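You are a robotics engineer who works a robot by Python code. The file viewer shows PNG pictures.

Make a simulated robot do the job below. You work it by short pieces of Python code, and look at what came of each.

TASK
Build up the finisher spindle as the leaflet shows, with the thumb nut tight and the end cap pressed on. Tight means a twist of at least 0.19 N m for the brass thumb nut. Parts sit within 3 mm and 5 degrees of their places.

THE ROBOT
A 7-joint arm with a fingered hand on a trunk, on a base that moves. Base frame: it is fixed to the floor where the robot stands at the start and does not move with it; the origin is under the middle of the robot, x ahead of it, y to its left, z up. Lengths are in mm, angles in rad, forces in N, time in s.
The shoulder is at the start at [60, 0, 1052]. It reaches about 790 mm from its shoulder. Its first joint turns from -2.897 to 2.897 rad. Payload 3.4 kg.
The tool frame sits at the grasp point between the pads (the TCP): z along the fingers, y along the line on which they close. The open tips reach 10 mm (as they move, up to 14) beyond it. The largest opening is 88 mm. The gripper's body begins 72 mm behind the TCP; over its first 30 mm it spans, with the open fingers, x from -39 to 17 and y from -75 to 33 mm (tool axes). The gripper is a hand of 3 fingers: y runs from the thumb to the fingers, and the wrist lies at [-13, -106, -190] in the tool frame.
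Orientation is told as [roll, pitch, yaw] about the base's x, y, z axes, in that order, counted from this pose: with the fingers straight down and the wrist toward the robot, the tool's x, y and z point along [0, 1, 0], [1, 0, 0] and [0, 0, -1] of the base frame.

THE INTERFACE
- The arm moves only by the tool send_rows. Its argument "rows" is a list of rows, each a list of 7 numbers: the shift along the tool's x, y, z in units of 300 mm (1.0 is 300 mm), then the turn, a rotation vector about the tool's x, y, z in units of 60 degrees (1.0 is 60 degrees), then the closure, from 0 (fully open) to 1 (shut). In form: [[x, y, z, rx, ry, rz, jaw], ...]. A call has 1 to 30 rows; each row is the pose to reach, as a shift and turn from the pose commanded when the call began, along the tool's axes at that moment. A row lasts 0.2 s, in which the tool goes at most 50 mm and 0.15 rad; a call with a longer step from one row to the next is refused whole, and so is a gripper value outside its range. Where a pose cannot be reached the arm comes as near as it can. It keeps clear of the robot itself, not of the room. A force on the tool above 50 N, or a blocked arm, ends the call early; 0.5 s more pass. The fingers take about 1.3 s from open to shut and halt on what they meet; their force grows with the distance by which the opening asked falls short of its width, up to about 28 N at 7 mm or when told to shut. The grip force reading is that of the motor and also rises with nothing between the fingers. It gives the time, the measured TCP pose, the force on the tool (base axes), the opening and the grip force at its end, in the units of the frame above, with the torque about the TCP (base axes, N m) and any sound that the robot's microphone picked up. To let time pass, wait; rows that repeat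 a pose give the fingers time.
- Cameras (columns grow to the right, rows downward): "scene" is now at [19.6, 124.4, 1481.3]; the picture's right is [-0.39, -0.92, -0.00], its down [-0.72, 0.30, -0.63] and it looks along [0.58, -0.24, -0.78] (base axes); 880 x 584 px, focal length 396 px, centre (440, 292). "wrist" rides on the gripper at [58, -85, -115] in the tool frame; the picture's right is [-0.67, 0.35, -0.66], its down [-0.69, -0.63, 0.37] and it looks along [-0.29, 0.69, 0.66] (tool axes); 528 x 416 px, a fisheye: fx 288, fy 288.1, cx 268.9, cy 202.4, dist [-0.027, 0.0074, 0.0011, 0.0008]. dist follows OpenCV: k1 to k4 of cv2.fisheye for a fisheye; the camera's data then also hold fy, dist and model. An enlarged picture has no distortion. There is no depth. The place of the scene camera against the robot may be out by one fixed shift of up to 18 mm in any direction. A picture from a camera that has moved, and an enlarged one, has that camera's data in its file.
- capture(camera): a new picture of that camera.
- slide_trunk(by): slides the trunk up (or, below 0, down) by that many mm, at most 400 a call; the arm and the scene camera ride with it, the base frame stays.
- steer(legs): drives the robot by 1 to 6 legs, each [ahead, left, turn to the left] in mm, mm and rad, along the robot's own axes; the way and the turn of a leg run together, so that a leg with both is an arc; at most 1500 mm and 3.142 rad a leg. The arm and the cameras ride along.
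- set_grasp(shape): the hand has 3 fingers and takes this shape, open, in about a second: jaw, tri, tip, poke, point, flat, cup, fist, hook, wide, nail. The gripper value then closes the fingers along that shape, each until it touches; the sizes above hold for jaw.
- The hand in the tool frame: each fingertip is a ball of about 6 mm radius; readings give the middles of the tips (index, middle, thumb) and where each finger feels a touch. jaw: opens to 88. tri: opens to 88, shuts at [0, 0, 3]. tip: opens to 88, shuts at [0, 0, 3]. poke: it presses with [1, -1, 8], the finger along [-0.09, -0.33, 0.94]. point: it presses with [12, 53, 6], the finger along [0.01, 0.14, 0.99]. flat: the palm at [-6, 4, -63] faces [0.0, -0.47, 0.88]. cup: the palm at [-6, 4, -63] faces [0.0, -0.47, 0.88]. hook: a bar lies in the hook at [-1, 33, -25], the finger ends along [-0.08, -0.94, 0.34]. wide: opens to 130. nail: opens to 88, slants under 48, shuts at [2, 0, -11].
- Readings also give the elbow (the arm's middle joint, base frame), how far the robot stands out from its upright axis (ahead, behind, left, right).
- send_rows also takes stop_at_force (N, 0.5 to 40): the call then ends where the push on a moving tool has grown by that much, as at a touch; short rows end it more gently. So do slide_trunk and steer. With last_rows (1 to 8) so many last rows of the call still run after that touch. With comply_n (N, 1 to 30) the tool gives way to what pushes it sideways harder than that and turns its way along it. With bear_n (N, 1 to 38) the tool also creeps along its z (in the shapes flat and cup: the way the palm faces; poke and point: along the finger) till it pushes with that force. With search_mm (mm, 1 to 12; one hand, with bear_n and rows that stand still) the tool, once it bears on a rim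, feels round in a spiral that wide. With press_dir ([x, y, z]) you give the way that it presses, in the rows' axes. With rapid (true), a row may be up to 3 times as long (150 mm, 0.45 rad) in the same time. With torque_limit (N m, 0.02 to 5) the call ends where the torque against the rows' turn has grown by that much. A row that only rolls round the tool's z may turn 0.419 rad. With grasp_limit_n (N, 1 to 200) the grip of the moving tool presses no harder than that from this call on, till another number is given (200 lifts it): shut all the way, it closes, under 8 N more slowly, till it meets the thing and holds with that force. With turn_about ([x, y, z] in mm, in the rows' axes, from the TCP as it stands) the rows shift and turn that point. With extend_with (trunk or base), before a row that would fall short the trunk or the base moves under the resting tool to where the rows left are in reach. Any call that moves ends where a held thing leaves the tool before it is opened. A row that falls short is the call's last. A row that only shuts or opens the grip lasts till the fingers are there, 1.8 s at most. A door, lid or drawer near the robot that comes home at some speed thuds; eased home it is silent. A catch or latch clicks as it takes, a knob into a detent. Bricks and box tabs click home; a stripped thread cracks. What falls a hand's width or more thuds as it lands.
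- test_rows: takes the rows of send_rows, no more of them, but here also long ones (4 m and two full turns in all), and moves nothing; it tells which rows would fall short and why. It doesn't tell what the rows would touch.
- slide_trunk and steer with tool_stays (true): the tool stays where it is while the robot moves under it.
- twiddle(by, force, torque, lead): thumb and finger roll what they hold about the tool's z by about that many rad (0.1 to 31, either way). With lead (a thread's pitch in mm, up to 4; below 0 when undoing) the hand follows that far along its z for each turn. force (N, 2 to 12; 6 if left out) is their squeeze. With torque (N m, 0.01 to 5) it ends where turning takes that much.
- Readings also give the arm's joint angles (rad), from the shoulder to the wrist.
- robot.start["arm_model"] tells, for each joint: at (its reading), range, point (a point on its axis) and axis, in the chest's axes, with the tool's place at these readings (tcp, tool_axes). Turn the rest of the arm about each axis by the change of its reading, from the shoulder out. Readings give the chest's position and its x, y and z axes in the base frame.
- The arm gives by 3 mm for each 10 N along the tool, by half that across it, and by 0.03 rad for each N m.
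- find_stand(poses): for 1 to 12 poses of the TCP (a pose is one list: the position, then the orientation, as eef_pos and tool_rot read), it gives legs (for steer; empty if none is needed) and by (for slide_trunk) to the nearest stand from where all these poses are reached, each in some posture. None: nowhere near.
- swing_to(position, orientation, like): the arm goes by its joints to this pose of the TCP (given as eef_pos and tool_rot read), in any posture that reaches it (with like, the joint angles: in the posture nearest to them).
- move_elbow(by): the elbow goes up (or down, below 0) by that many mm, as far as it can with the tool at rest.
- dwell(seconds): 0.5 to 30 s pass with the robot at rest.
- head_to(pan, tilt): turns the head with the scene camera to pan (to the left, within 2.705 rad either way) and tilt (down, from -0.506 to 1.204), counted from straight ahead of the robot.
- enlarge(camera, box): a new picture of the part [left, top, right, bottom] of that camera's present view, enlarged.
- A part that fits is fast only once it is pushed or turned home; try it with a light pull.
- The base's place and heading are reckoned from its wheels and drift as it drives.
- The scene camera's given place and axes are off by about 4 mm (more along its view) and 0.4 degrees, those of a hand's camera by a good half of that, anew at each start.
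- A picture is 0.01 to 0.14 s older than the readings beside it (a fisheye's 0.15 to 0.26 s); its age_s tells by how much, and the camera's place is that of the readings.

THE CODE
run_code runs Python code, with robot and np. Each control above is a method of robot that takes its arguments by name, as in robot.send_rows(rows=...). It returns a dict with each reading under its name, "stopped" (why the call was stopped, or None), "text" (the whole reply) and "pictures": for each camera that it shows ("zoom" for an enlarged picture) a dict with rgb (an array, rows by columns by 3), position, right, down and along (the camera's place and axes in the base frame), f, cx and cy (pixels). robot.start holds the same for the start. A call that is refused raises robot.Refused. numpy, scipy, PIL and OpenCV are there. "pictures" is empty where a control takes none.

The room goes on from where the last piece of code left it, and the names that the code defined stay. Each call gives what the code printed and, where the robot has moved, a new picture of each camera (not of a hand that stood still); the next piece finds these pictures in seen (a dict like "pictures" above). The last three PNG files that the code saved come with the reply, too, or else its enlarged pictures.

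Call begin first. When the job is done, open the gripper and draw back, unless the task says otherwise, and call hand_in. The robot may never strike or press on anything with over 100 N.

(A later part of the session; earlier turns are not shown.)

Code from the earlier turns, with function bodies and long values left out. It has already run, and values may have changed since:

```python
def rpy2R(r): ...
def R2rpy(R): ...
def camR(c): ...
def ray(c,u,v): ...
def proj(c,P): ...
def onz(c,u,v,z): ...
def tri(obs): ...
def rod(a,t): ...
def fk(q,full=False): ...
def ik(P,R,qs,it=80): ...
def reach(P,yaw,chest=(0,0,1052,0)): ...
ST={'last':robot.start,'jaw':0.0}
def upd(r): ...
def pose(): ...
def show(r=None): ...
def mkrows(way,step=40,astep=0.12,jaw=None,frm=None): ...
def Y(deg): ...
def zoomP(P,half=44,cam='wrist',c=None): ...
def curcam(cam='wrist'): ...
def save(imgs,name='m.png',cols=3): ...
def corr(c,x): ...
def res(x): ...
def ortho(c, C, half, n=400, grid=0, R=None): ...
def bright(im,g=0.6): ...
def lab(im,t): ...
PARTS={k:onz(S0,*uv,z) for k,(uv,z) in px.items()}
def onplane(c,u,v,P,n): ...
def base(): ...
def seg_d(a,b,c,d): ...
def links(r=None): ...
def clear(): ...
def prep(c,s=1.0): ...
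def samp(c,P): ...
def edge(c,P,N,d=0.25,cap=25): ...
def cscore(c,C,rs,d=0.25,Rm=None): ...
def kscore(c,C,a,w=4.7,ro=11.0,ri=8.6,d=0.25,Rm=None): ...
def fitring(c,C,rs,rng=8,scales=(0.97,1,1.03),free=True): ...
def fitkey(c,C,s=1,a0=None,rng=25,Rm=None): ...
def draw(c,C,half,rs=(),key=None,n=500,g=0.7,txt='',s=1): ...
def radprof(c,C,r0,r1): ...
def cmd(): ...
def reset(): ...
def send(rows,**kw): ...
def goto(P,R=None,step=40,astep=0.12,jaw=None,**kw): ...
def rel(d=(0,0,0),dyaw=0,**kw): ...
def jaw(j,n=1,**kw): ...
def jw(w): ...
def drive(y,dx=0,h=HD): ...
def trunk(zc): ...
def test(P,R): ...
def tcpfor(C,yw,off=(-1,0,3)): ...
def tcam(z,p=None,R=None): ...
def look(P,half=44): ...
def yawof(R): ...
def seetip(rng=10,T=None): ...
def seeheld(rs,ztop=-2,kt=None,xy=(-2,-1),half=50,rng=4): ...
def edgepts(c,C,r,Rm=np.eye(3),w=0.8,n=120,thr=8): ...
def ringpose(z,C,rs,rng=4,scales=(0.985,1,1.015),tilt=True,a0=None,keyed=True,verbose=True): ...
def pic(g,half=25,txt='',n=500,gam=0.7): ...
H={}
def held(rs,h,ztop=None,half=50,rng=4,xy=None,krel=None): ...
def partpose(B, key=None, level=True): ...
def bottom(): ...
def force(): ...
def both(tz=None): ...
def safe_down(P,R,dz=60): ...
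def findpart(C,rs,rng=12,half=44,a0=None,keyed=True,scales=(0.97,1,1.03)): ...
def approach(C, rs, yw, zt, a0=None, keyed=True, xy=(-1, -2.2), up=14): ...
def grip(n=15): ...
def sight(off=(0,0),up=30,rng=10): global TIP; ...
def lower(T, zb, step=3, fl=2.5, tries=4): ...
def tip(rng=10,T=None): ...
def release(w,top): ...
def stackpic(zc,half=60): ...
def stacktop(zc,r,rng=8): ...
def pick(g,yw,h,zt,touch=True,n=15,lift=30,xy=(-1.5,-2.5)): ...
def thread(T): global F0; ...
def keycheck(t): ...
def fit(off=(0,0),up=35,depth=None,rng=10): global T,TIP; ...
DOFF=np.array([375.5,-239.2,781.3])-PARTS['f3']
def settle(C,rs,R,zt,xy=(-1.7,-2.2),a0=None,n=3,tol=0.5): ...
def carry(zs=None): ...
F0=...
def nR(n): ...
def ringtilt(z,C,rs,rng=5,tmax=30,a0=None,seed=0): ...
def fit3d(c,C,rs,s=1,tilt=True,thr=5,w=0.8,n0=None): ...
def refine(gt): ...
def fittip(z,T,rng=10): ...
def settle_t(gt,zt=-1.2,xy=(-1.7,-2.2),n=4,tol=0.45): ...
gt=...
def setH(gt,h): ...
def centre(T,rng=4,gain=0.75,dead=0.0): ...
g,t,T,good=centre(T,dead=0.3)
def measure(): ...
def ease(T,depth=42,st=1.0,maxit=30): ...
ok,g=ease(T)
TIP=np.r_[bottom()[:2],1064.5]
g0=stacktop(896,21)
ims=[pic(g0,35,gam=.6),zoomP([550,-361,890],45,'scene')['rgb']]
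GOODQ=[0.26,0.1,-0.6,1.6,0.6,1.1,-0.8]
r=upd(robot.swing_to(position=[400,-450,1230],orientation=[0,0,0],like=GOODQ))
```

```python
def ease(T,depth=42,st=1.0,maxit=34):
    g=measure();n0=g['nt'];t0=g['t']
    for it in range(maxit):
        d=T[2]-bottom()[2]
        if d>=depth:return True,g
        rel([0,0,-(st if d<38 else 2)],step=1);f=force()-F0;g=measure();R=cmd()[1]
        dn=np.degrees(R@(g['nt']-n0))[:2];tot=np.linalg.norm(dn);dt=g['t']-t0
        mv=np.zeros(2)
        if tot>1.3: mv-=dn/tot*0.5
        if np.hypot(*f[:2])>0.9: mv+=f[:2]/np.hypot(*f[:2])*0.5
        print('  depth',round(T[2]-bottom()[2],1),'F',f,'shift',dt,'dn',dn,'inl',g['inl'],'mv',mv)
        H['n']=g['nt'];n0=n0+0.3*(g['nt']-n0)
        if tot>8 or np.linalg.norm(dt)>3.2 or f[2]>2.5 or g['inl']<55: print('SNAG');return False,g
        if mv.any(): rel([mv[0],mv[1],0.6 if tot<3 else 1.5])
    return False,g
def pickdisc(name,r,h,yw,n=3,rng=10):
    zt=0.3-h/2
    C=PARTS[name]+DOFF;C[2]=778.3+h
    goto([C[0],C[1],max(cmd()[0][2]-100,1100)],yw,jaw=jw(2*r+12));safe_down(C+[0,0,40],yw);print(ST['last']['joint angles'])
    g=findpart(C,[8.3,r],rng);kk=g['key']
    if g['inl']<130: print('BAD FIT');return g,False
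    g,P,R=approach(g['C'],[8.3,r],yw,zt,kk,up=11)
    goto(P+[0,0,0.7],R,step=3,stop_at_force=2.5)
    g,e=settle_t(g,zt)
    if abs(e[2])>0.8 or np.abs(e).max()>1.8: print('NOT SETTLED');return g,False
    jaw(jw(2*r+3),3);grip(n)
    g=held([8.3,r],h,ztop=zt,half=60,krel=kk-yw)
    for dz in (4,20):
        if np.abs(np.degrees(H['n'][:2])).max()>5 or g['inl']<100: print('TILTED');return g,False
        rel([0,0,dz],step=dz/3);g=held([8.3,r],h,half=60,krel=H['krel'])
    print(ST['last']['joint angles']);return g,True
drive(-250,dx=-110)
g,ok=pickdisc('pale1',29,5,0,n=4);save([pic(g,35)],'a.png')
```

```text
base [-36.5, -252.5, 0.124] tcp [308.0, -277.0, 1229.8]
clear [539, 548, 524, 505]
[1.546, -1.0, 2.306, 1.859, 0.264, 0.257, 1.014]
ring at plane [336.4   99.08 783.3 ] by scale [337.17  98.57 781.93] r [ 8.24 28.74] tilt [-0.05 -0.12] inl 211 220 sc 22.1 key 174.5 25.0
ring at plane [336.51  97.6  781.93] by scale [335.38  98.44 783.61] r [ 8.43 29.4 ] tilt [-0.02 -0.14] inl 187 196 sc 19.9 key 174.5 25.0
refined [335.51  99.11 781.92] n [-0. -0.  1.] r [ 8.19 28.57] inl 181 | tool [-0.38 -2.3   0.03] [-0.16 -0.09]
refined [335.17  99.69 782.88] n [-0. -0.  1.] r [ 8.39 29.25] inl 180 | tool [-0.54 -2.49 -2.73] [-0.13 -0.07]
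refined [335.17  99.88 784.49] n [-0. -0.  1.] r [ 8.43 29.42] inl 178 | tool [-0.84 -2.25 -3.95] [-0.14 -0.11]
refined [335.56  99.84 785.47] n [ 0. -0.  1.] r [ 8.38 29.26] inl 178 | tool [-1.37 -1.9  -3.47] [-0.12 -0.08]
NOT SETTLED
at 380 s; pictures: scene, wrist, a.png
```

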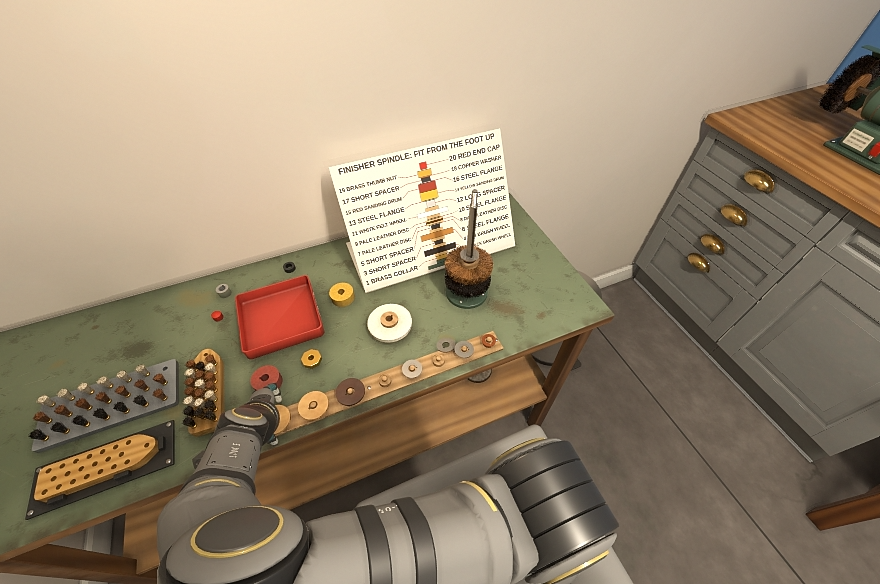

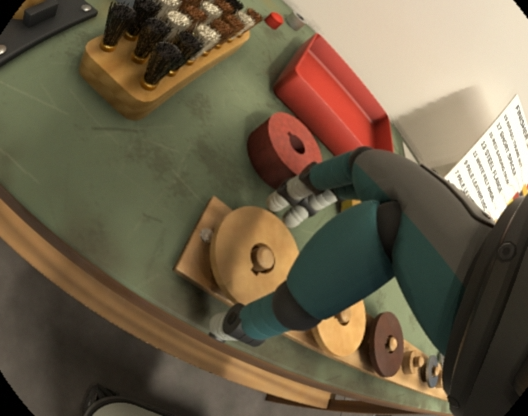

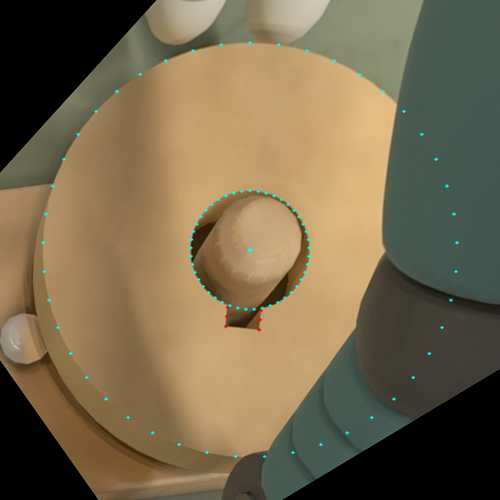

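```python
def gripdisc(g,r,h,kk,n=3,tolz=0.8):
    zt=0.3-h/2;yw=yawof(cmd()[1])
    g,e=settle_t(g,zt,n=7)
    if abs(e[2])>tolz or np.abs(e).max()>1.8: print('NOT SETTLED');return g,False
    jaw(jw(2*r+3),3);grip(n)
    g=held([8.3,r],h,ztop=zt,half=64,krel=kk-yw)
    for dz in (4,20):
        if np.abs(np.degrees(H['n'][:2])).max()>5 or g['inl']<100: print('TILTED');return g,False
        rel([0,0,dz],step=dz/3);g=held([8.3,r],h,half=64,krel=H['krel'])
    print(ST['last']['joint angles']);return g,True
def pickdisc(name,r,h,yw,n=3,rng=10):
    zt=0.3-h/2
    C=PARTS[name]+DOFF;C[2]=778.3+h
    goto([C[0],C[1],max(cmd()[0][2]-100,1100)],yw,jaw=jw(2*r+12));safe_down(C+[0,0,40],yw);print(ST['last']['joint angles'])
    g=findpart(C,[8.3,r],rng);kk=g['key']
    if g['inl']<130: print('BAD FIT');return g,False
    g,P,R=approach(g['C'],[8.3,r],yw,zt,kk,up=11)
    goto(P+[0,0,0.7],R,step=3,stop_at_force=2.5)
    return gripdisc(g,r,h,kk,n)
g,ok=gripdisc(g,29,5,174.5,n=4)
if ok:
    p,R=cmd();P,R2=partpose(TIP+[0,0,45])
    print(robot.test_rows(rows=mkrows([([p[0],p[1],1117],R),(P,R2),(P-[0,0,90],R2)],step=40,astep=.2,frm=cmd()))['text'])
save([pic(g,35)],'a.png')
```

```text
refined [335.63  99.82 785.36] n [ 0. -0.  1.] r [ 8.3  28.97] inl 180 | tool [-1.38 -1.83 -3.36] [-0.16 -0.08]
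refined [335.69  99.48 784.81] n [ 0. -0.  1.] r [ 8.27 28.86] inl 176 | tool [-2.09 -2.2  -1.8 ] [-0.17 -0.09]
w 54.0 g 3.7 [[4.4, 33.7, 3.2], [-9.5, 32.6, 3.1], [0.2, -34.3, 2.7]] [[4.7, 28.2, 3.3], [-8.9, 27.3, 3.0], [0.4, -28.6, 3.6]] [0.08, -0.05, 0.42]
ring at plane [335.36  99.98 785.21] by scale [336.17  99.39 784.11] r [ 8.22 28.72] tilt [ 0.05 -1.33] inl 163 173 sc 17.5 key 174.5 25.0
  in tool [-2.17 -1.73 -1.1 ] n [-1.43 -0.04] krel 174.6
ring at plane [336.11  99.31 788.01] by scale [336.28  99.18 787.78] r [ 8.29 28.94] tilt [-0.05 -2.56] inl 159 171 sc 15.5 key 174.5 25.0
  in tool [-2.23 -1.63 -0.87] n [-2.67 -0.15] krel 174.6
ring at plane [336.37  99.23 807.76] by scale [336.22  99.34 807.98] r [ 8.34 29.05] tilt [ 0.04 -2.55] inl 142 154 sc 13.4 key 174.4 20.9
  in tool [-2.17 -1.8  -1.09] n [-2.68 -0.06] krel 174.6
[1.585, -1.038, 2.347, 1.817, 0.213, 0.243, 1.077]
every row is in reach
fingertips at the last pose, as now bent (base frame): [[583.0, -345.0, 1020.0], [585.0, -360.0, 1020.0], [519.0, -364.0, 1020.0]]
at 386 s; pictures: scene, wrist, a.png
```

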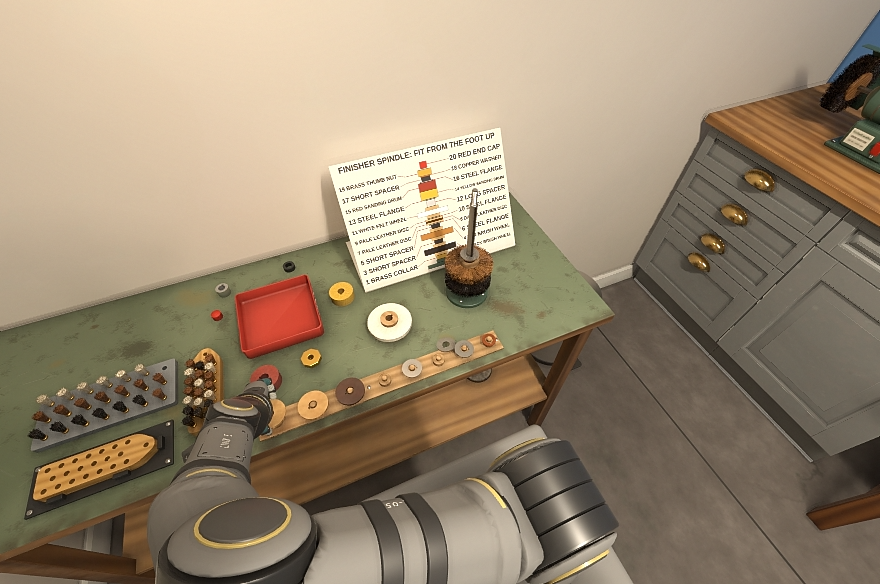

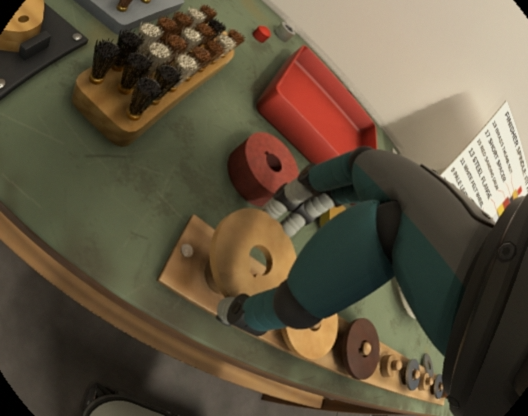

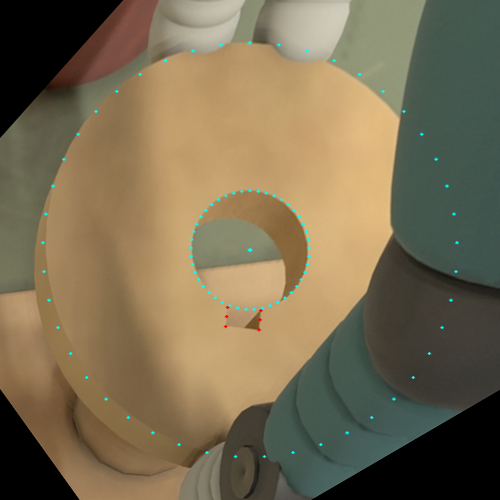

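```python
def fitdisc(off=(0,0),up=40,rng=12,depth=42):
    global T,TIP,F0
    g,t=sight(off,up,rng);ims=[pic(t),keycheck(t)];ok=False
    if t['inl']>70 and g['inl']>100 and ST['n']>1:
        T=0.6*t['C']+0.4*t['Cp'];TIP=np.r_[T[:2],1064.5]
        goto(*partpose(T+[0,0,12]),step=10);goto(*partpose(T+[0,0,2.0]),step=4);F0=force()
        g,t,T,good=centre(T,5,gain=0.9,dead=0.8);ims+=[pic(g,25)]
        if lower(T,T[2]-H['h']-3,step=2,fl=2):
            g,t,T,good=centre(T,4,gain=0.9,dead=0.3)
            if good and lower(T,T[2]-H['h']-14,step=3,fl=2):
                for i in range(3):
                    g,t,T,good=centre(T,4,gain=0.8,dead=0.35)
                    if not good or ST['err']<0.8:break
                ims+=[pic(g,25)]
                if lower(T,T[2]-30,step=2,fl=2):
                    ok,g=ease(T,depth+H['h']-3);ims+=[g['z']['rgb']]
    print('OK' if ok else 'NOT OK');save(ims,'a.png',3);return ok
carry();ok=fitdisc((8,-12),42)
```

```text
[539, 550, 526, 507]
ring at plane [ 562.99 -364.39 1111.32] by scale [ 562.89 -364.34 1111.44] r [ 8.36 29.02] tilt [0.01 0.02] inl 141 158 sc 16.5 key 186.7 24.5
  in tool [-1.96 -1.51 -1.22] n [-2.67 -0.03] krel 174.6
tip plane [ 547.82 -359.53 1064.5 ] scale [ 547.3  -359.26 1065.5 ] r [4.97] inl 86 inner 0.8
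key seen at 187.2 23.7
ring at plane [ 548.11 -359.17 1072.2 ] by scale [ 547.97 -359.1  1072.36] r [ 8.36 29.03] tilt [-0.01  0.07] inl 141 166 sc 17.1 key 186.3 24.6
  in tool [-1.94 -1.62 -1.38] n [-2.59 -0.01] krel 174.1
tip plane [ 547.11 -360.14 1065.1 ] scale [ 544.66 -358.9  1068.13] r [5.07] inl 63 inner 3.1
   tip - top [-3.06  0.07 -4.54] move [-2.34 -0.14] False
   bottom [ 548.2  -359.09 1056.91] depth 8.2 F [-0.05 -0.02  0.44] T [0.03, 0.01, 0.0]
ring at plane [ 548.03 -358.52 1061.91] by scale [ 547.88 -358.45 1062.08] r [ 8.34 29.04] tilt [-0.89  2.49] inl 122 162 sc 15.1 key 186.8 24.7
  in tool [-1.25 -1.79 -1.58] n [-0.04 -0.34] krel 174.6
tip plane [ 548.1  -359.74 1065.1 ] scale [ 546.78 -359.09 1066.56] r [5.01] inl 110 inner 0.9
   tip - top [-0.96 -0.71  4.33] move [-0.8  -0.67] True
   bottom [ 547.35 -358.67 1047.34] depth 19.1 F [-0.25 -0.32  0.13] T [-0.01, 0.0, 0.02]
ring at plane [ 547.47 -359.01 1052.34] by scale [ 547.37 -358.96 1052.45] r [ 8.34 29.02] tilt [-0.82  2.44] inl 113 148 sc 14.2 key 187.4 24.4
  in tool [-1.53 -1.83 -1.68] n [-0.06 -0.27] krel 175.1
tip plane [ 548.49 -360.1  1066.41] scale [ 547.12 -359.43 1067.77] r [5.01] inl 121 inner 0.8
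   tip - top [-0.11 -0.54 15.18] move [-0.11 -0.42] True
   bottom [ 547.52 -359.13 1037.26] depth 30.4 F [-0.03 -0.24  0.18] T [0.0, -0.02, 0.0]
  depth 31.4 F [-0.37 -0.18  0.13] shift [-0.26  0.02 -0.04] dn [ 0.14 -0.07] inl 108 mv [0. 0.]
  depth 32.4 F [-0.15 -0.34  0.02] shift [-0.24 -0.02 -0.08] dn [ 0.15 -0.09] inl 105 mv [0. 0.]
  depth 33.3 F [ 0.03 -0.08 -0.09] shift [-0.24 -0.   -0.07] dn [ 0.1  -0.05] inl 107 mv [0. 0.]
  depth 34.3 F [-0.34 -0.24 -0.18] shift [0.06 0.02 0.05] dn [-0.07 -0.04] inl 105 mv [0. 0.]
  depth 35.2 F [-0.2  -0.04  0.39] shift [-0.17  0.17  0.06] dn [ 0.15 -1.77] inl 101 mv [-0.04  0.5 ]
  depth 35.8 F [-0.11 -0.16 -0.16] shift [-0.21  0.09  0.08] dn [0.08 0.41] inl 111 mv [0. 0.]
  depth 36.9 F [-0.26 -0.15  0.52] shift [-0.02 -0.1  -0.15] dn [ 0.46 -1.1 ] inl 124 mv [0. 0.]
  depth 38.0 F [-0.26  0.08  0.  ] shift [-0.14  0.08  0.03] dn [-0.07  0.14] inl 101 mv [0. 0.]
  depth 39.0 F [-0.08  0.85 -0.13] shift [ 0.32 -0.03 -0.19] dn [ 0.31 -0.96] inl 99 mv [0. 0.]
  depth 41.2 F [0.08 1.4  0.34] shift [ 0.75  0.05 -0.51] dn [-0.25 -1.08] inl 80 mv [0.03 0.5 ]
  depth 42.8 F [ 0.14 -0.03  0.13] shift [-0.35  0.91  1.18] dn [-0.58  0.26] inl 81 mv [0. 0.]
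  depth 44.8 F [-0.14 -0.33  0.73] shift [-0.15  0.18 -0.03] dn [0.13 0.79] inl 89 mv [0. 0.]
OK
at 422 s; pictures: scene, wrist, a.png
```

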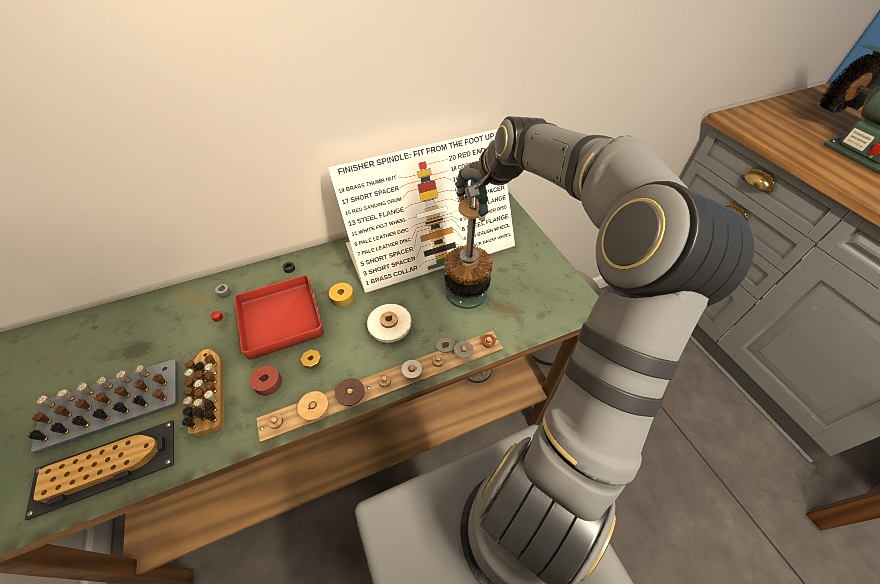

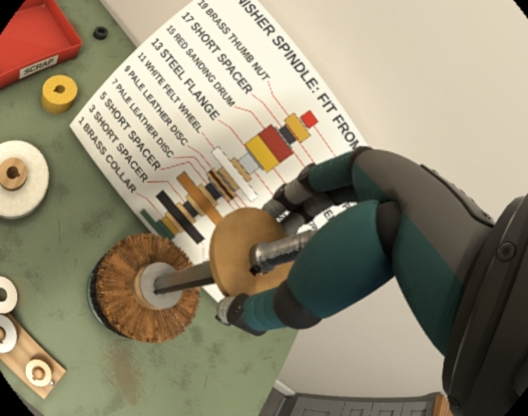

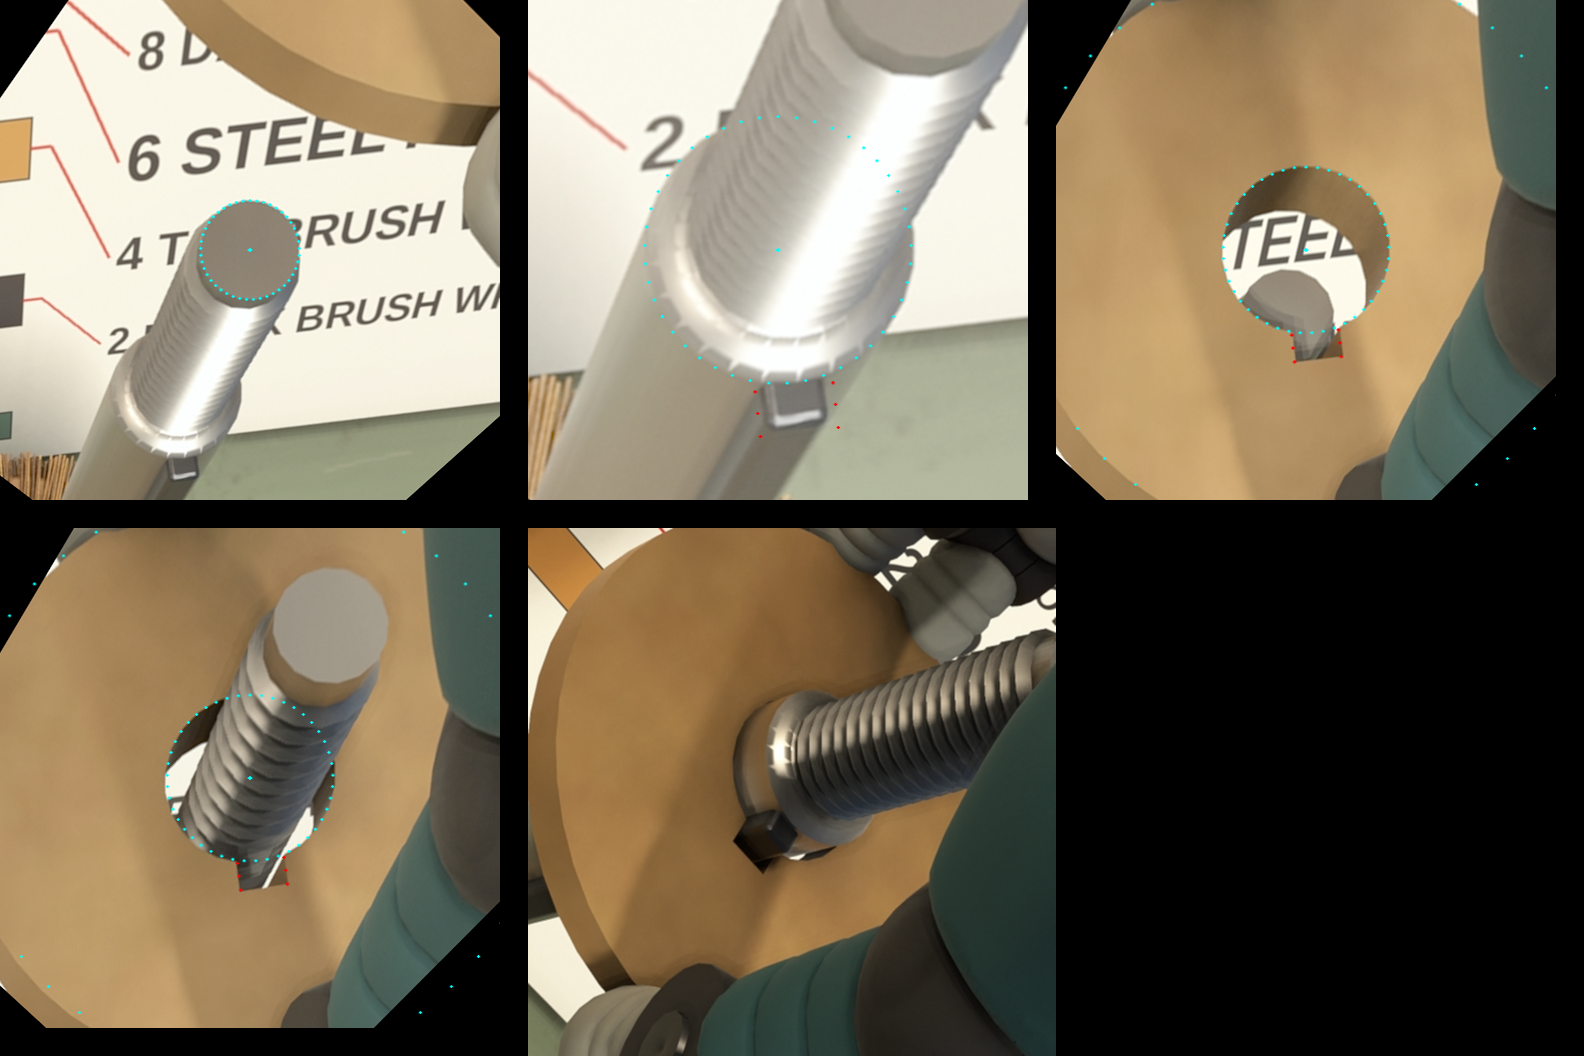

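```python
def finish(w,zc,r):
    global TIP
    TIP=np.r_[bottom()[:2],1064.5];release(w,0)
    goto([500,-350,max(1125,zc+130)],0);g0=stacktop(zc,r);return [pic(g0,35,gam=.6)]
def pathtest():
    p,R=cmd();P,R2=partpose(TIP+[0,0,45])
    t=robot.test_rows(rows=mkrows([([p[0],p[1],1117],R),(P,R2),(P-[0,0,90],R2)],step=45,astep=.2,frm=cmd()))['text'];print(t.split('\n')[0]);return t.startswith('every')
ims=finish(72,901,29)
g,ok=pickdisc('dark',29,5,-25,n=4);save(ims+[pic(g,35,gam=.5)],'a.png')
if ok: pathtest()
```

```text
released []
ring at plane [ 545.47 -358.72  901.  ] by scale [ 545.51 -358.74  900.89] r [28.99] tilt [0.46 0.33] inl 90 102 sc 21.0 key None 0.0
clear [537, 452, 414, 366]
[1.611, -0.925, 2.229, 2.159, 0.218, 0.222, 1.25]
ring at plane [353.55 -46.26 783.3 ] by scale [354.15 -47.21 781.58] r [ 8.23 28.67] tilt [-0.13 -0.12] inl 194 211 sc 21.5 key 123.0 14.4
ring at plane [354.38 -45.74 781.58] by scale [354.27 -45.55 781.84] r [ 8.34 29.06] tilt [-0.02 -0.08] inl 171 176 sc 18.7 key 122.0 17.5
refined [353.57 -46.17 782.55] n [-0. -0.  1.] r [ 8.37 29.18] inl 159 | tool [-1.86 -2.97 -2.09] [-0.05 -0.12]
w 53.7 g 3.7 [[5.2, 31.6, 3.4], [-8.8, 32.2, 4.1], [0.1, -33.7, 3.0]] [[3.4, 28.4, 2.8], [-8.8, 29.1, 3.2], [-0.7, -28.7, 3.1]] [0.23, 0.24, 0.08]
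ring at plane [354.66 -48.57 782.66] by scale [353.83 -47.03 784.52] r [ 8.45 29.49] tilt [-0.35 -0.75] inl 168 181 sc 16.5 key 124.0 24.5
  in tool [-2.53 -2.37 -4.06] n [-0.81 -0.04] krel 149.0
ring at plane [353.72 -47.11 788.27] by scale [353.74 -47.15 788.23] r [ 8.32 28.98] tilt [-1.11 -2.2 ] inl 163 173 sc 14.3 key 124.0 24.6
  in tool [-2.63 -2.4  -4.02] n [-2.45 -0.15] krel 149.0
ring at plane [354.1  -47.45 807.61] by scale [354.15 -47.53 807.51] r [ 8.34 28.96] tilt [-1.15 -2.19] inl 152 168 sc 14.5 key 123.0 19.9
  in tool [-2.68 -2.34 -3.92] n [-2.47 -0.22] krel 148.0
[1.67, -0.998, 2.286, 2.101, 0.251, 0.195, 1.248]
every row is in reach
at 443 s; pictures: scene, wrist, a.png
```

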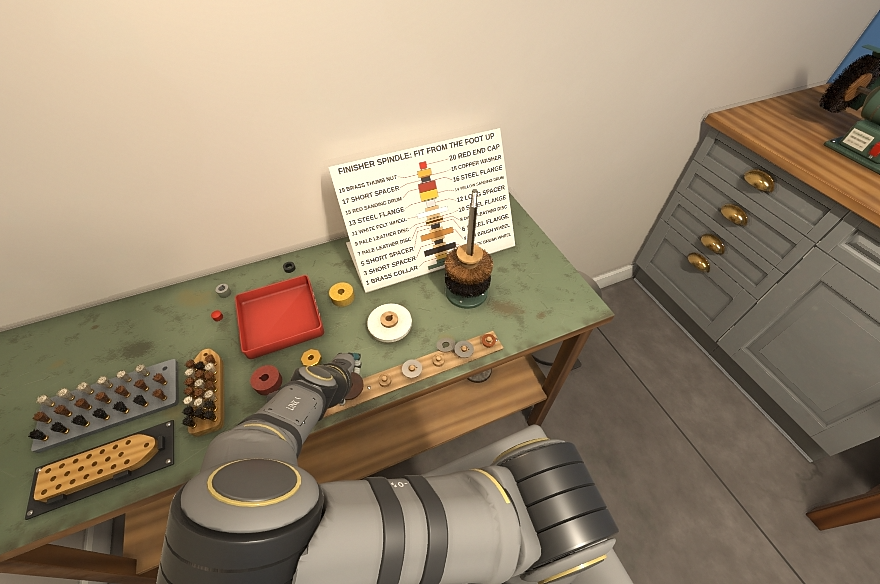

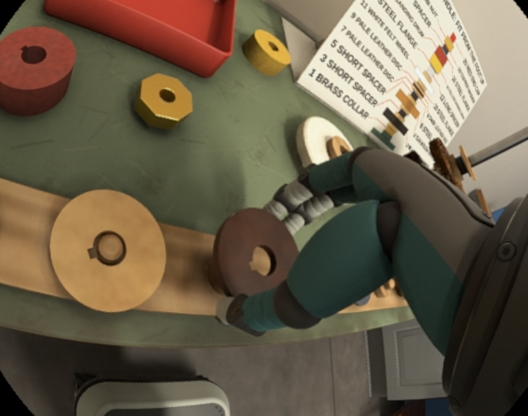

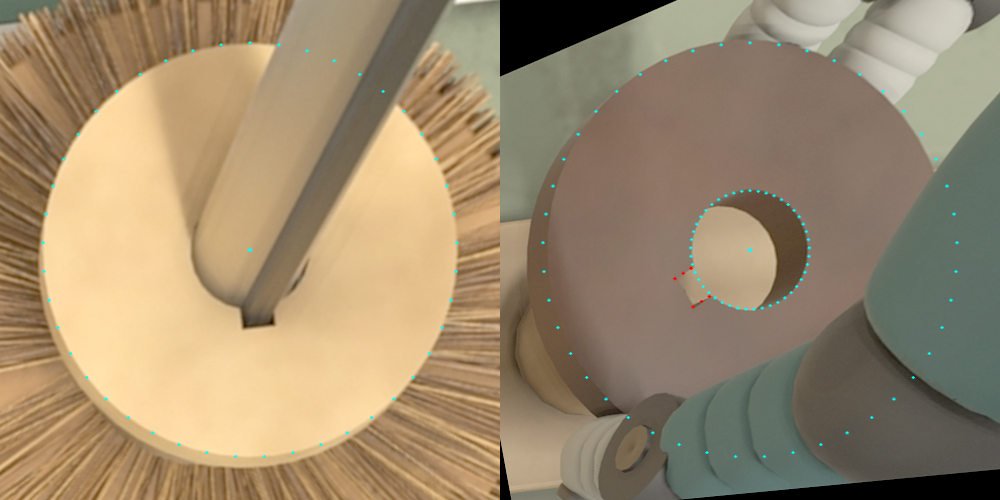

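```python
upd(robot.dwell(seconds=3));g=held([8.3,29],5,half=64,krel=H['krel'])
if H['t'][2]>-4.5:
    carry();ok=fitdisc((8,-12),42)
```

```text
ring at plane [354.15 -47.53 807.51] by scale [354.16 -47.55 807.49] r [ 8.35 28.98] tilt [-1.16 -2.18] inl 156 170 sc 14.6 key 123.0 23.8
  in tool [-2.68 -2.32 -3.9 ] n [-2.47 -0.23] krel 148.0
[537, 452, 414, 366]
ring at plane [ 562.78 -357.67 1111.2 ] by scale [ 561.56 -357.68 1112.44] r [ 8.47 29.31] tilt [-2.36  1.08] inl 148 157 sc 14.4 key 186.2 25.0
  in tool [-1.92 -2.34 -5.16] n [-0.2  -1.37] krel 147.5
tip plane [ 548.15 -359.34 1064.5 ] scale [ 547.12 -359.33 1066.23] r [5.] inl 97 inner 0.9
key seen at 184.7 19.0
ring at plane [ 547.3  -359.59 1072.87] by scale [ 547.18 -359.59 1073.01] r [ 8.37 29.02] tilt [ 0.5  -0.56] inl 150 166 sc 16.2 key 187.7 19.6
  in tool [-2.1  -2.39 -5.29] n [-0.91 -1.35] krel 148.5
tip plane [ 548.92 -359.56 1065.54] scale [ 549.58 -359.54 1064.77] r [4.91] inl 93 inner 6.0
   tip - top [ 2.34  0.05 -8.16] move [1.79 0.03] True
   bottom [ 548.75 -359.65 1056.53] depth 8.3 F [-0.2   0.07 -0.08] T [0.0, -0.01, 0.03]
ring at plane [ 549.06 -359.99 1061.53] by scale [ 549.01 -359.99 1061.58] r [ 8.36 29.  ] tilt [ 0.32 -0.26] inl 118 153 sc 14.9 key 189.2 17.9
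  in tool [-2.53 -2.41 -5.35] n [-0.52 -1.32] krel 150.0
tip plane [ 549.95 -359.55 1064.85] scale [ 547.34 -359.64 1067.58] r [5.07] inl 118 inner 0.6
   tip - top [-1.41  0.36  5.73] move [-1.08  0.33] True
   bottom [ 547.92 -359.74 1048.63] depth 18.7 F [0.08 0.01 0.01] T [0.04, -0.02, 0.01]
ring at plane [ 547.63 -359.4  1053.63] by scale [ 547.7  -359.4  1053.55] r [ 8.36 28.96] tilt [ 1.14 -1.25] inl 110 142 sc 13.4 key 188.2 19.3
  in tool [-2.12 -2.36 -5.27] n [-1.78 -1.31] krel 149.0
tip plane [ 546.28 -359.75 1067.31] scale [ 547.72 -359.71 1065.9 ] r [4.87] inl 117 inner 0.8
   tip - top [-0.12 -0.32 12.49] move [-0.08 -0.25] True
   bottom [ 547.79 -359.64 1036.18] depth 29.9 F [0.02 0.24 0.06] T [0.04, 0.01, 0.03]
  depth 30.8 F [ 0.34  0.28 -0.39] shift [ 0.04 -0.07 -0.1 ] dn [0.05 0.07] inl 108 mv [0. 0.]
  depth 31.6 F [ 0.13  0.18 -0.38] shift [0.48 0.1  0.08] dn [-0.01 -0.22] inl 102 mv [0. 0.]
  depth 32.4 F [0.19 0.27 0.11] shift [-0.15  0.01 -0.12] dn [-0.42  0.51] inl 110 mv [0. 0.]
  depth 33.4 F [ 0.09  0.01 -0.33] shift [ 0.19 -0.06 -0.06] dn [ 0.05 -0.15] inl 95 mv [0. 0.]
  depth 34.4 F [ 0.19  0.42 -0.17] shift [0.08 0.05 0.03] dn [-0.26  0.15] inl 108 mv [0. 0.]
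  depth 35.3 F [ 0.13  0.08 -0.03] shift [0.05 0.11 0.12] dn [-0.23  0.08] inl 112 mv [0. 0.]
  depth 36.2 F [ 0.21 -0.69  0.  ] shift [ 0.17 -0.08 -0.07] dn [-1.02  0.98] inl 91 mv [ 0.36 -0.35]
  depth 36.6 F [ 0.49  0.15 -0.32] shift [ 0.04 -0.01 -0.15] dn [-0.4   0.12] inl 95 mv [0. 0.]
  depth 37.5 F [ 0.19  0.27 -0.34] shift [-0.48  1.14  1.13] dn [-1.06 -0.15] inl 99 mv [0. 0.]
  depth 38.5 F [ 0.07  0.44 -0.12] shift [ 0.07  0.06 -0.56] dn [-0.33  0.89] inl 112 mv [0. 0.]
  depth 40.4 F [-0.26  0.17 -0.18] shift [ 0.3  -0.   -0.24] dn [-0.  -0.1] inl 87 mv [0. 0.]
  depth 42.3 F [0.14 0.72 0.06] shift [ 0.17  0.05 -0.35] dn [-0.28  0.24] inl 101 mv [0. 0.]
  depth 44.0 F [ 0.12 -0.02 -0.18] shift [-0.11 -0.15 -0.49] dn [-0.21  0.22] inl 92 mv [0. 0.]
OK
at 482 s; pictures: scene, wrist, a.png
```

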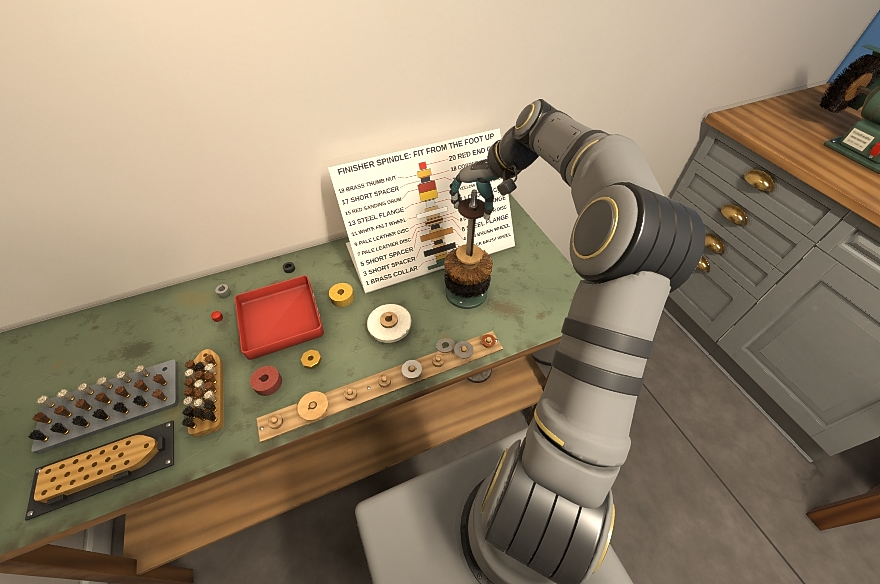

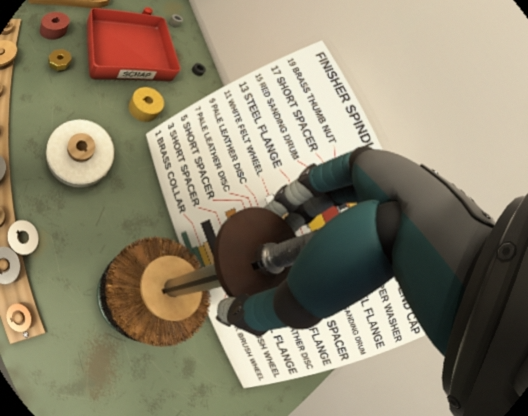

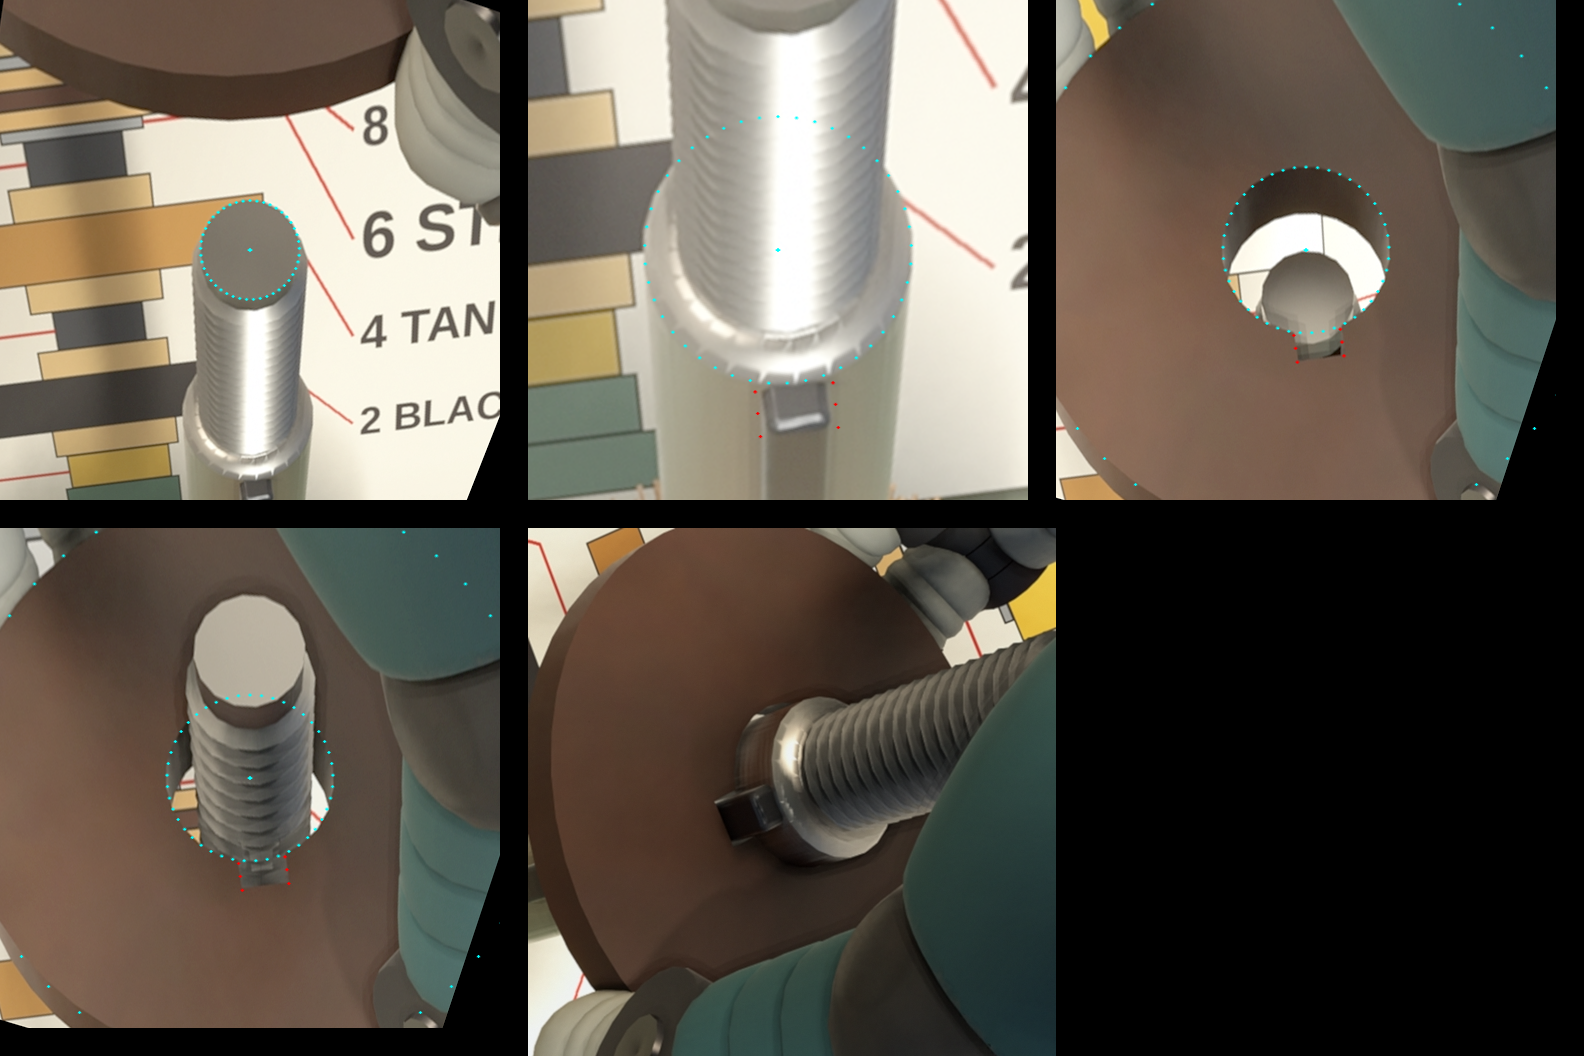

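```python
def gripdisc(g,r,h,kk,n=3,tolz=0.7,zt=None):
    zt=0.5-h/2 if zt is None else zt;yw=yawof(cmd()[1])
    for att in range(3):
        g,e=settle_t(g,zt,n=3,tol=1.0)
        jaw(jw(2*r+5),3)
        for k in range(3):
            g,e=settle_t(g,zt,n=5);jaw(ST['jaw'],2);g,e=settle_t(g,zt,n=1)
            if abs(e[2])<tolz and np.abs(e).max()<1.6:break
        else: print('NOT SETTLED');return g,False
        grip(n)
        g2=held([8.3,r],h,ztop=zt,half=64,krel=kk-yw)
        if abs(H['t'][2]-zt)<h/2-0.5 and np.abs(np.degrees(H['n'][:2])).max()<5:break
        print('REGRIP');jaw(jw(2*r+10),3)
    else: return g,False
    g=g2
    for dz in (4,20):
        if np.abs(np.degrees(H['n'][:2])).max()>5 or g['inl']<100: print('TILTED');return g,False
        rel([0,0,dz],step=dz/3);g=held([8.3,r],h,half=64,krel=H['krel'])
    print(ST['last']['joint angles']);return g,True
ims=finish(72,906,29)
g,ok=pickdisc('pale2',29,5,-25,n=4);save(ims+[pic(g,35,gam=.5)],'a.png')
if ok: pathtest()
```

```text
released []
ring at plane [ 545.98 -358.06  906.  ] by scale [ 545.8  -357.96  906.47] r [29.04] tilt [-3.99  1.78] inl 65 88 sc 15.3 key None 0.0
clear [538, 517, 481, 435]
[1.606, -0.974, 2.323, 1.925, 0.003, 0.421, 1.559]
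ring at plane [344.94  24.53 783.3 ] by scale [344.5   25.27 784.58] r [ 8.38 29.24] tilt [ 0.12 -0.26] inl 202 212 sc 21.4 key 124.0 24.9
ring at plane [343.73  27.31 784.58] by scale [344.26  26.37 783.26] r [ 8.23 28.69] tilt [ 0.22 -0.17] inl 186 191 sc 20.1 key 124.0 24.9
refined [343.43  25.29 783.05] n [ 0. -0.  1.] r [ 8.3  28.95] inl 172 | tool [-2.65 -2.64 -1.14] [0.03 0.26]
refined [343.69  25.23 784.21] n [ 0. -0.  1.] r [ 8.39 29.3 ] inl 173 | tool [-2.6  -2.38 -2.3 ] [-0.03  0.28]
refined [343.79  25.12 784.  ] n [ 0. -0.  1.] r [ 8.29 28.95] inl 175 | tool [-2.66 -2.23 -2.1 ] [-0.03  0.27]
w 54.4 g 3.6 [[5.0, 28.1, 3.0], [-9.1, 29.1, 2.9], [0.4, -36.9, 3.4]] [[3.2, 23.8, 4.0], [-7.9, 24.8, 2.5], [-1.1, -32.4, 3.6]] [1.14, -0.57, 0.04]
ring at plane [340.77  25.64 783.91] by scale [340.5   26.16 784.55] r [ 8.37 29.16] tilt [-0.02 -0.77] inl 134 154 sc 16.3 key 125.5 24.6
  in tool [-3.11 -5.65 -2.64] n [-0.71  0.35] krel 150.5
ring at plane [340.89  26.33 788.02] by scale [340.96  26.2  787.86] r [ 8.3  28.96] tilt [-0.26 -1.34] inl 159 171 sc 18.2 key 125.5 24.8
  in tool [-3.18 -5.48 -2.48] n [-1.32  0.42] krel 150.5
ring at plane [340.55  26.48 808.  ] by scale [340.52  26.54 808.07] r [ 8.34 29.01] tilt [-0.21 -1.12] inl 157 165 sc 16.1 key 126.0 24.3
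  in tool [-3.36 -6.08 -2.55] n [-1.11  0.39] krel 151.0
[1.627, -1.031, 2.342, 1.888, 0.038, 0.403, 1.553]
every row is in reach
at 505 s; pictures: scene, wrist, a.png
```

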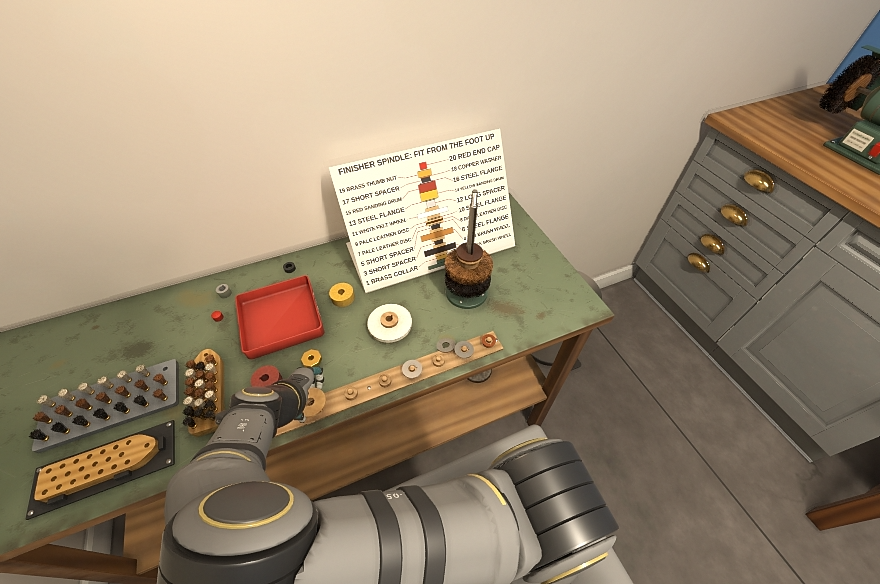

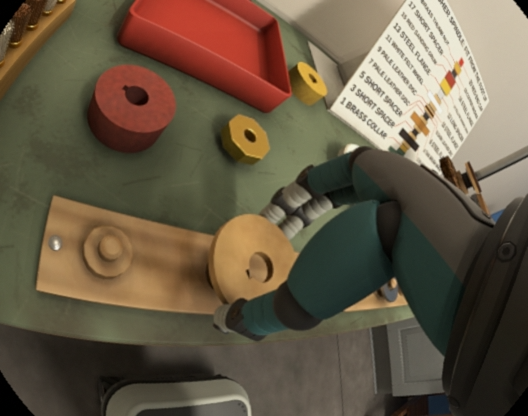

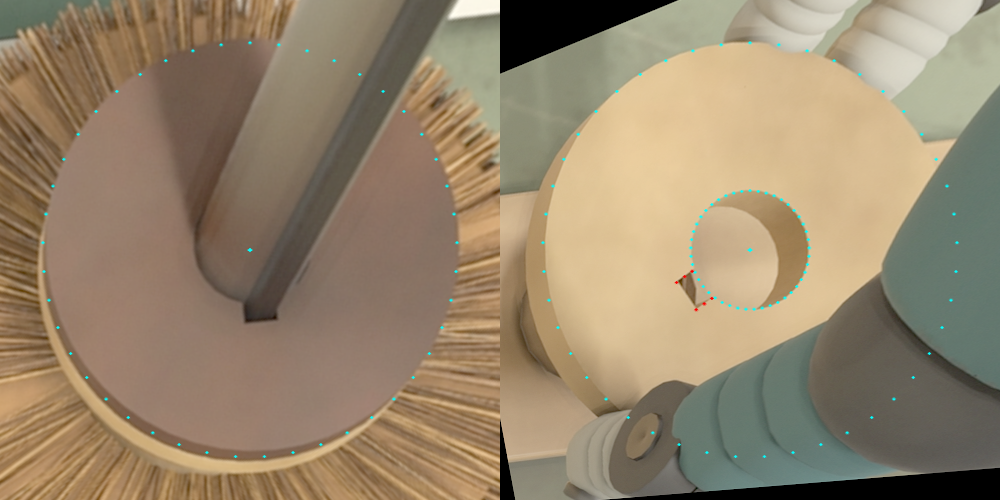

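```python
carry();ok=fitdisc((8,-12),42)
```

```text
[538, 518, 481, 435]
ring at plane [ 562.49 -358.82 1111.29] by scale [ 562.01 -358.79 1111.8 ] r [ 8.39 29.12] tilt [ 0.04 -0.22] inl 150 165 sc 15.7 key 185.2 22.5
  in tool [-3.33 -6.08 -3.07] n [-1.31  0.34] krel 149.5
tip plane [ 549.6  -360.76 1064.5 ] scale [ 549.12 -360.72 1065.33] r [4.97] inl 97 inner 1.0
key seen at 188.7 20.0
ring at plane [ 549.32 -361.59 1071.56] by scale [ 549.53 -361.6  1071.34] r [ 8.33 28.93] tilt [ 0.44 -0.48] inl 152 174 sc 16.8 key 185.7 24.7
  in tool [-4.1  -6.31 -2.83] n [-1.97  0.38] krel 148.5
tip plane [ 549.88 -358.79 1065.  ] scale [ 548.23 -358.77 1066.83] r [5.02] inl 70 inner 3.8
   tip - top [-1.13  2.83 -4.69] move [-0.55  2.27] True
   bottom [ 549.27 -359.56 1058.6 ] depth 8.0 F [ 0.33 -0.26 -0.39] T [0.0, -0.02, -0.01]
ring at plane [ 549.26 -359.54 1063.6 ] by scale [ 549.41 -359.55 1063.44] r [ 8.33 28.95] tilt [ 0.36 -0.26] inl 144 163 sc 16.8 key 186.7 24.8
  in tool [-4.16 -6.2  -2.67] n [-1.74  0.4 ] krel 149.5
tip plane [ 546.77 -359.02 1066.65] scale [ 546.46 -359.01 1066.98] r [4.96] inl 107 inner 0.6
   tip - top [-2.92  0.54  3.5 ] move [-2.23  0.47] True
   bottom [ 547.32 -359.06 1047.83] depth 19.1 F [ 0.48  0.08 -0.22] T [-0.02, 0.01, 0.02]
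ring at plane [ 547.32 -359.07 1052.83] by scale [ 547.3  -359.07 1052.85] r [ 8.34 28.99] tilt [ 0.39 -0.24] inl 119 146 sc 14.7 key 187.1 24.1
  in tool [-4.17 -6.23 -2.69] n [-1.76  0.42] krel 150.0
tip plane [ 545.59 -359.16 1066.95] scale [ 547.2  -359.24 1065.43] r [4.86] inl 118 inner 0.7
   tip - top [-0.26 -0.16 12.74] move [-0.18 -0.13] True
   bottom [ 547.55 -359.27 1035.64] depth 29.9 F [ 0.16 -0.35  0.01] T [-0.02, -0.02, 0.0]
  depth 30.9 F [ 0.16 -0.03 -0.5 ] shift [ 0.05 -0.05 -0.02] dn [-0.04 -0.04] inl 106 mv [0. 0.]
  depth 31.9 F [ 0.61  0.15 -0.16] shift [0.3  0.03 0.39] dn [-0.56 -0.3 ] inl 115 mv [0. 0.]
  depth 32.9 F [ 0.23  0.21 -0.1 ] shift [ 0.35 -0.02  0.3 ] dn [-0.32 -0.2 ] inl 102 mv [0. 0.]
  depth 33.8 F [ 0.2   0.12 -0.42] shift [0.   0.18 0.24] dn [ 0.59 -0.13] inl 106 mv [0. 0.]
  depth 34.7 F [0.42 0.2  0.23] shift [-0.21  0.26  0.4 ] dn [ 1.74 -2.52] inl 109 mv [-0.28  0.41]
  depth 34.4 F [ 1.15  0.31 -0.37] shift [-0.46  0.29  0.33] dn [ 1.08 -1.51] inl 111 mv [0.19 0.54]
  depth 34.9 F [ 0.25 -1.35  0.24] shift [-0.5  -0.23 -0.21] dn [-0.79  1.19] inl 115 mv [ 0.37 -0.91]
  depth 35.4 F [ 0.33 -0.15  0.04] shift [-0.26 -0.09  0.13] dn [ 1.15 -1.63] inl 112 mv [-0.29  0.41]
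  depth 35.6 F [ 0.04 -0.65  0.01] shift [-0.39 -0.22 -0.03] dn [ 0.18 -0.15] inl 115 mv [0. 0.]
  depth 36.7 F [ 0.1  -0.5  -0.12] shift [-0.2  -0.28 -0.18] dn [ 0.3  -0.38] inl 107 mv [0. 0.]
  depth 37.6 F [0.32 0.03 0.05] shift [-0.42  0.23  0.52] dn [ 0.28 -0.98] inl 102 mv [0. 0.]
  depth 38.5 F [ 0.6  -0.04 -0.13] shift [-0.42  0.28  0.53] dn [ 0.14 -0.53] inl 111 mv [0. 0.]
  depth 40.5 F [0.06 0.14 0.07] shift [-0.21 -0.11  0.03] dn [ 0.49 -0.41] inl 85 mv [0. 0.]
  depth 42.5 F [-0.1   0.12 -0.1 ] shift [-0.47  0.22  0.53] dn [ 0.09 -0.42] inl 92 mv [0. 0.]
  depth 44.3 F [ 0.16  0.1  -0.07] shift [-0.11 -0.54 -0.53] dn [0.55 0.02] inl 82 mv [0. 0.]
OK
at 545 s; pictures: scene, wrist, a.png
```

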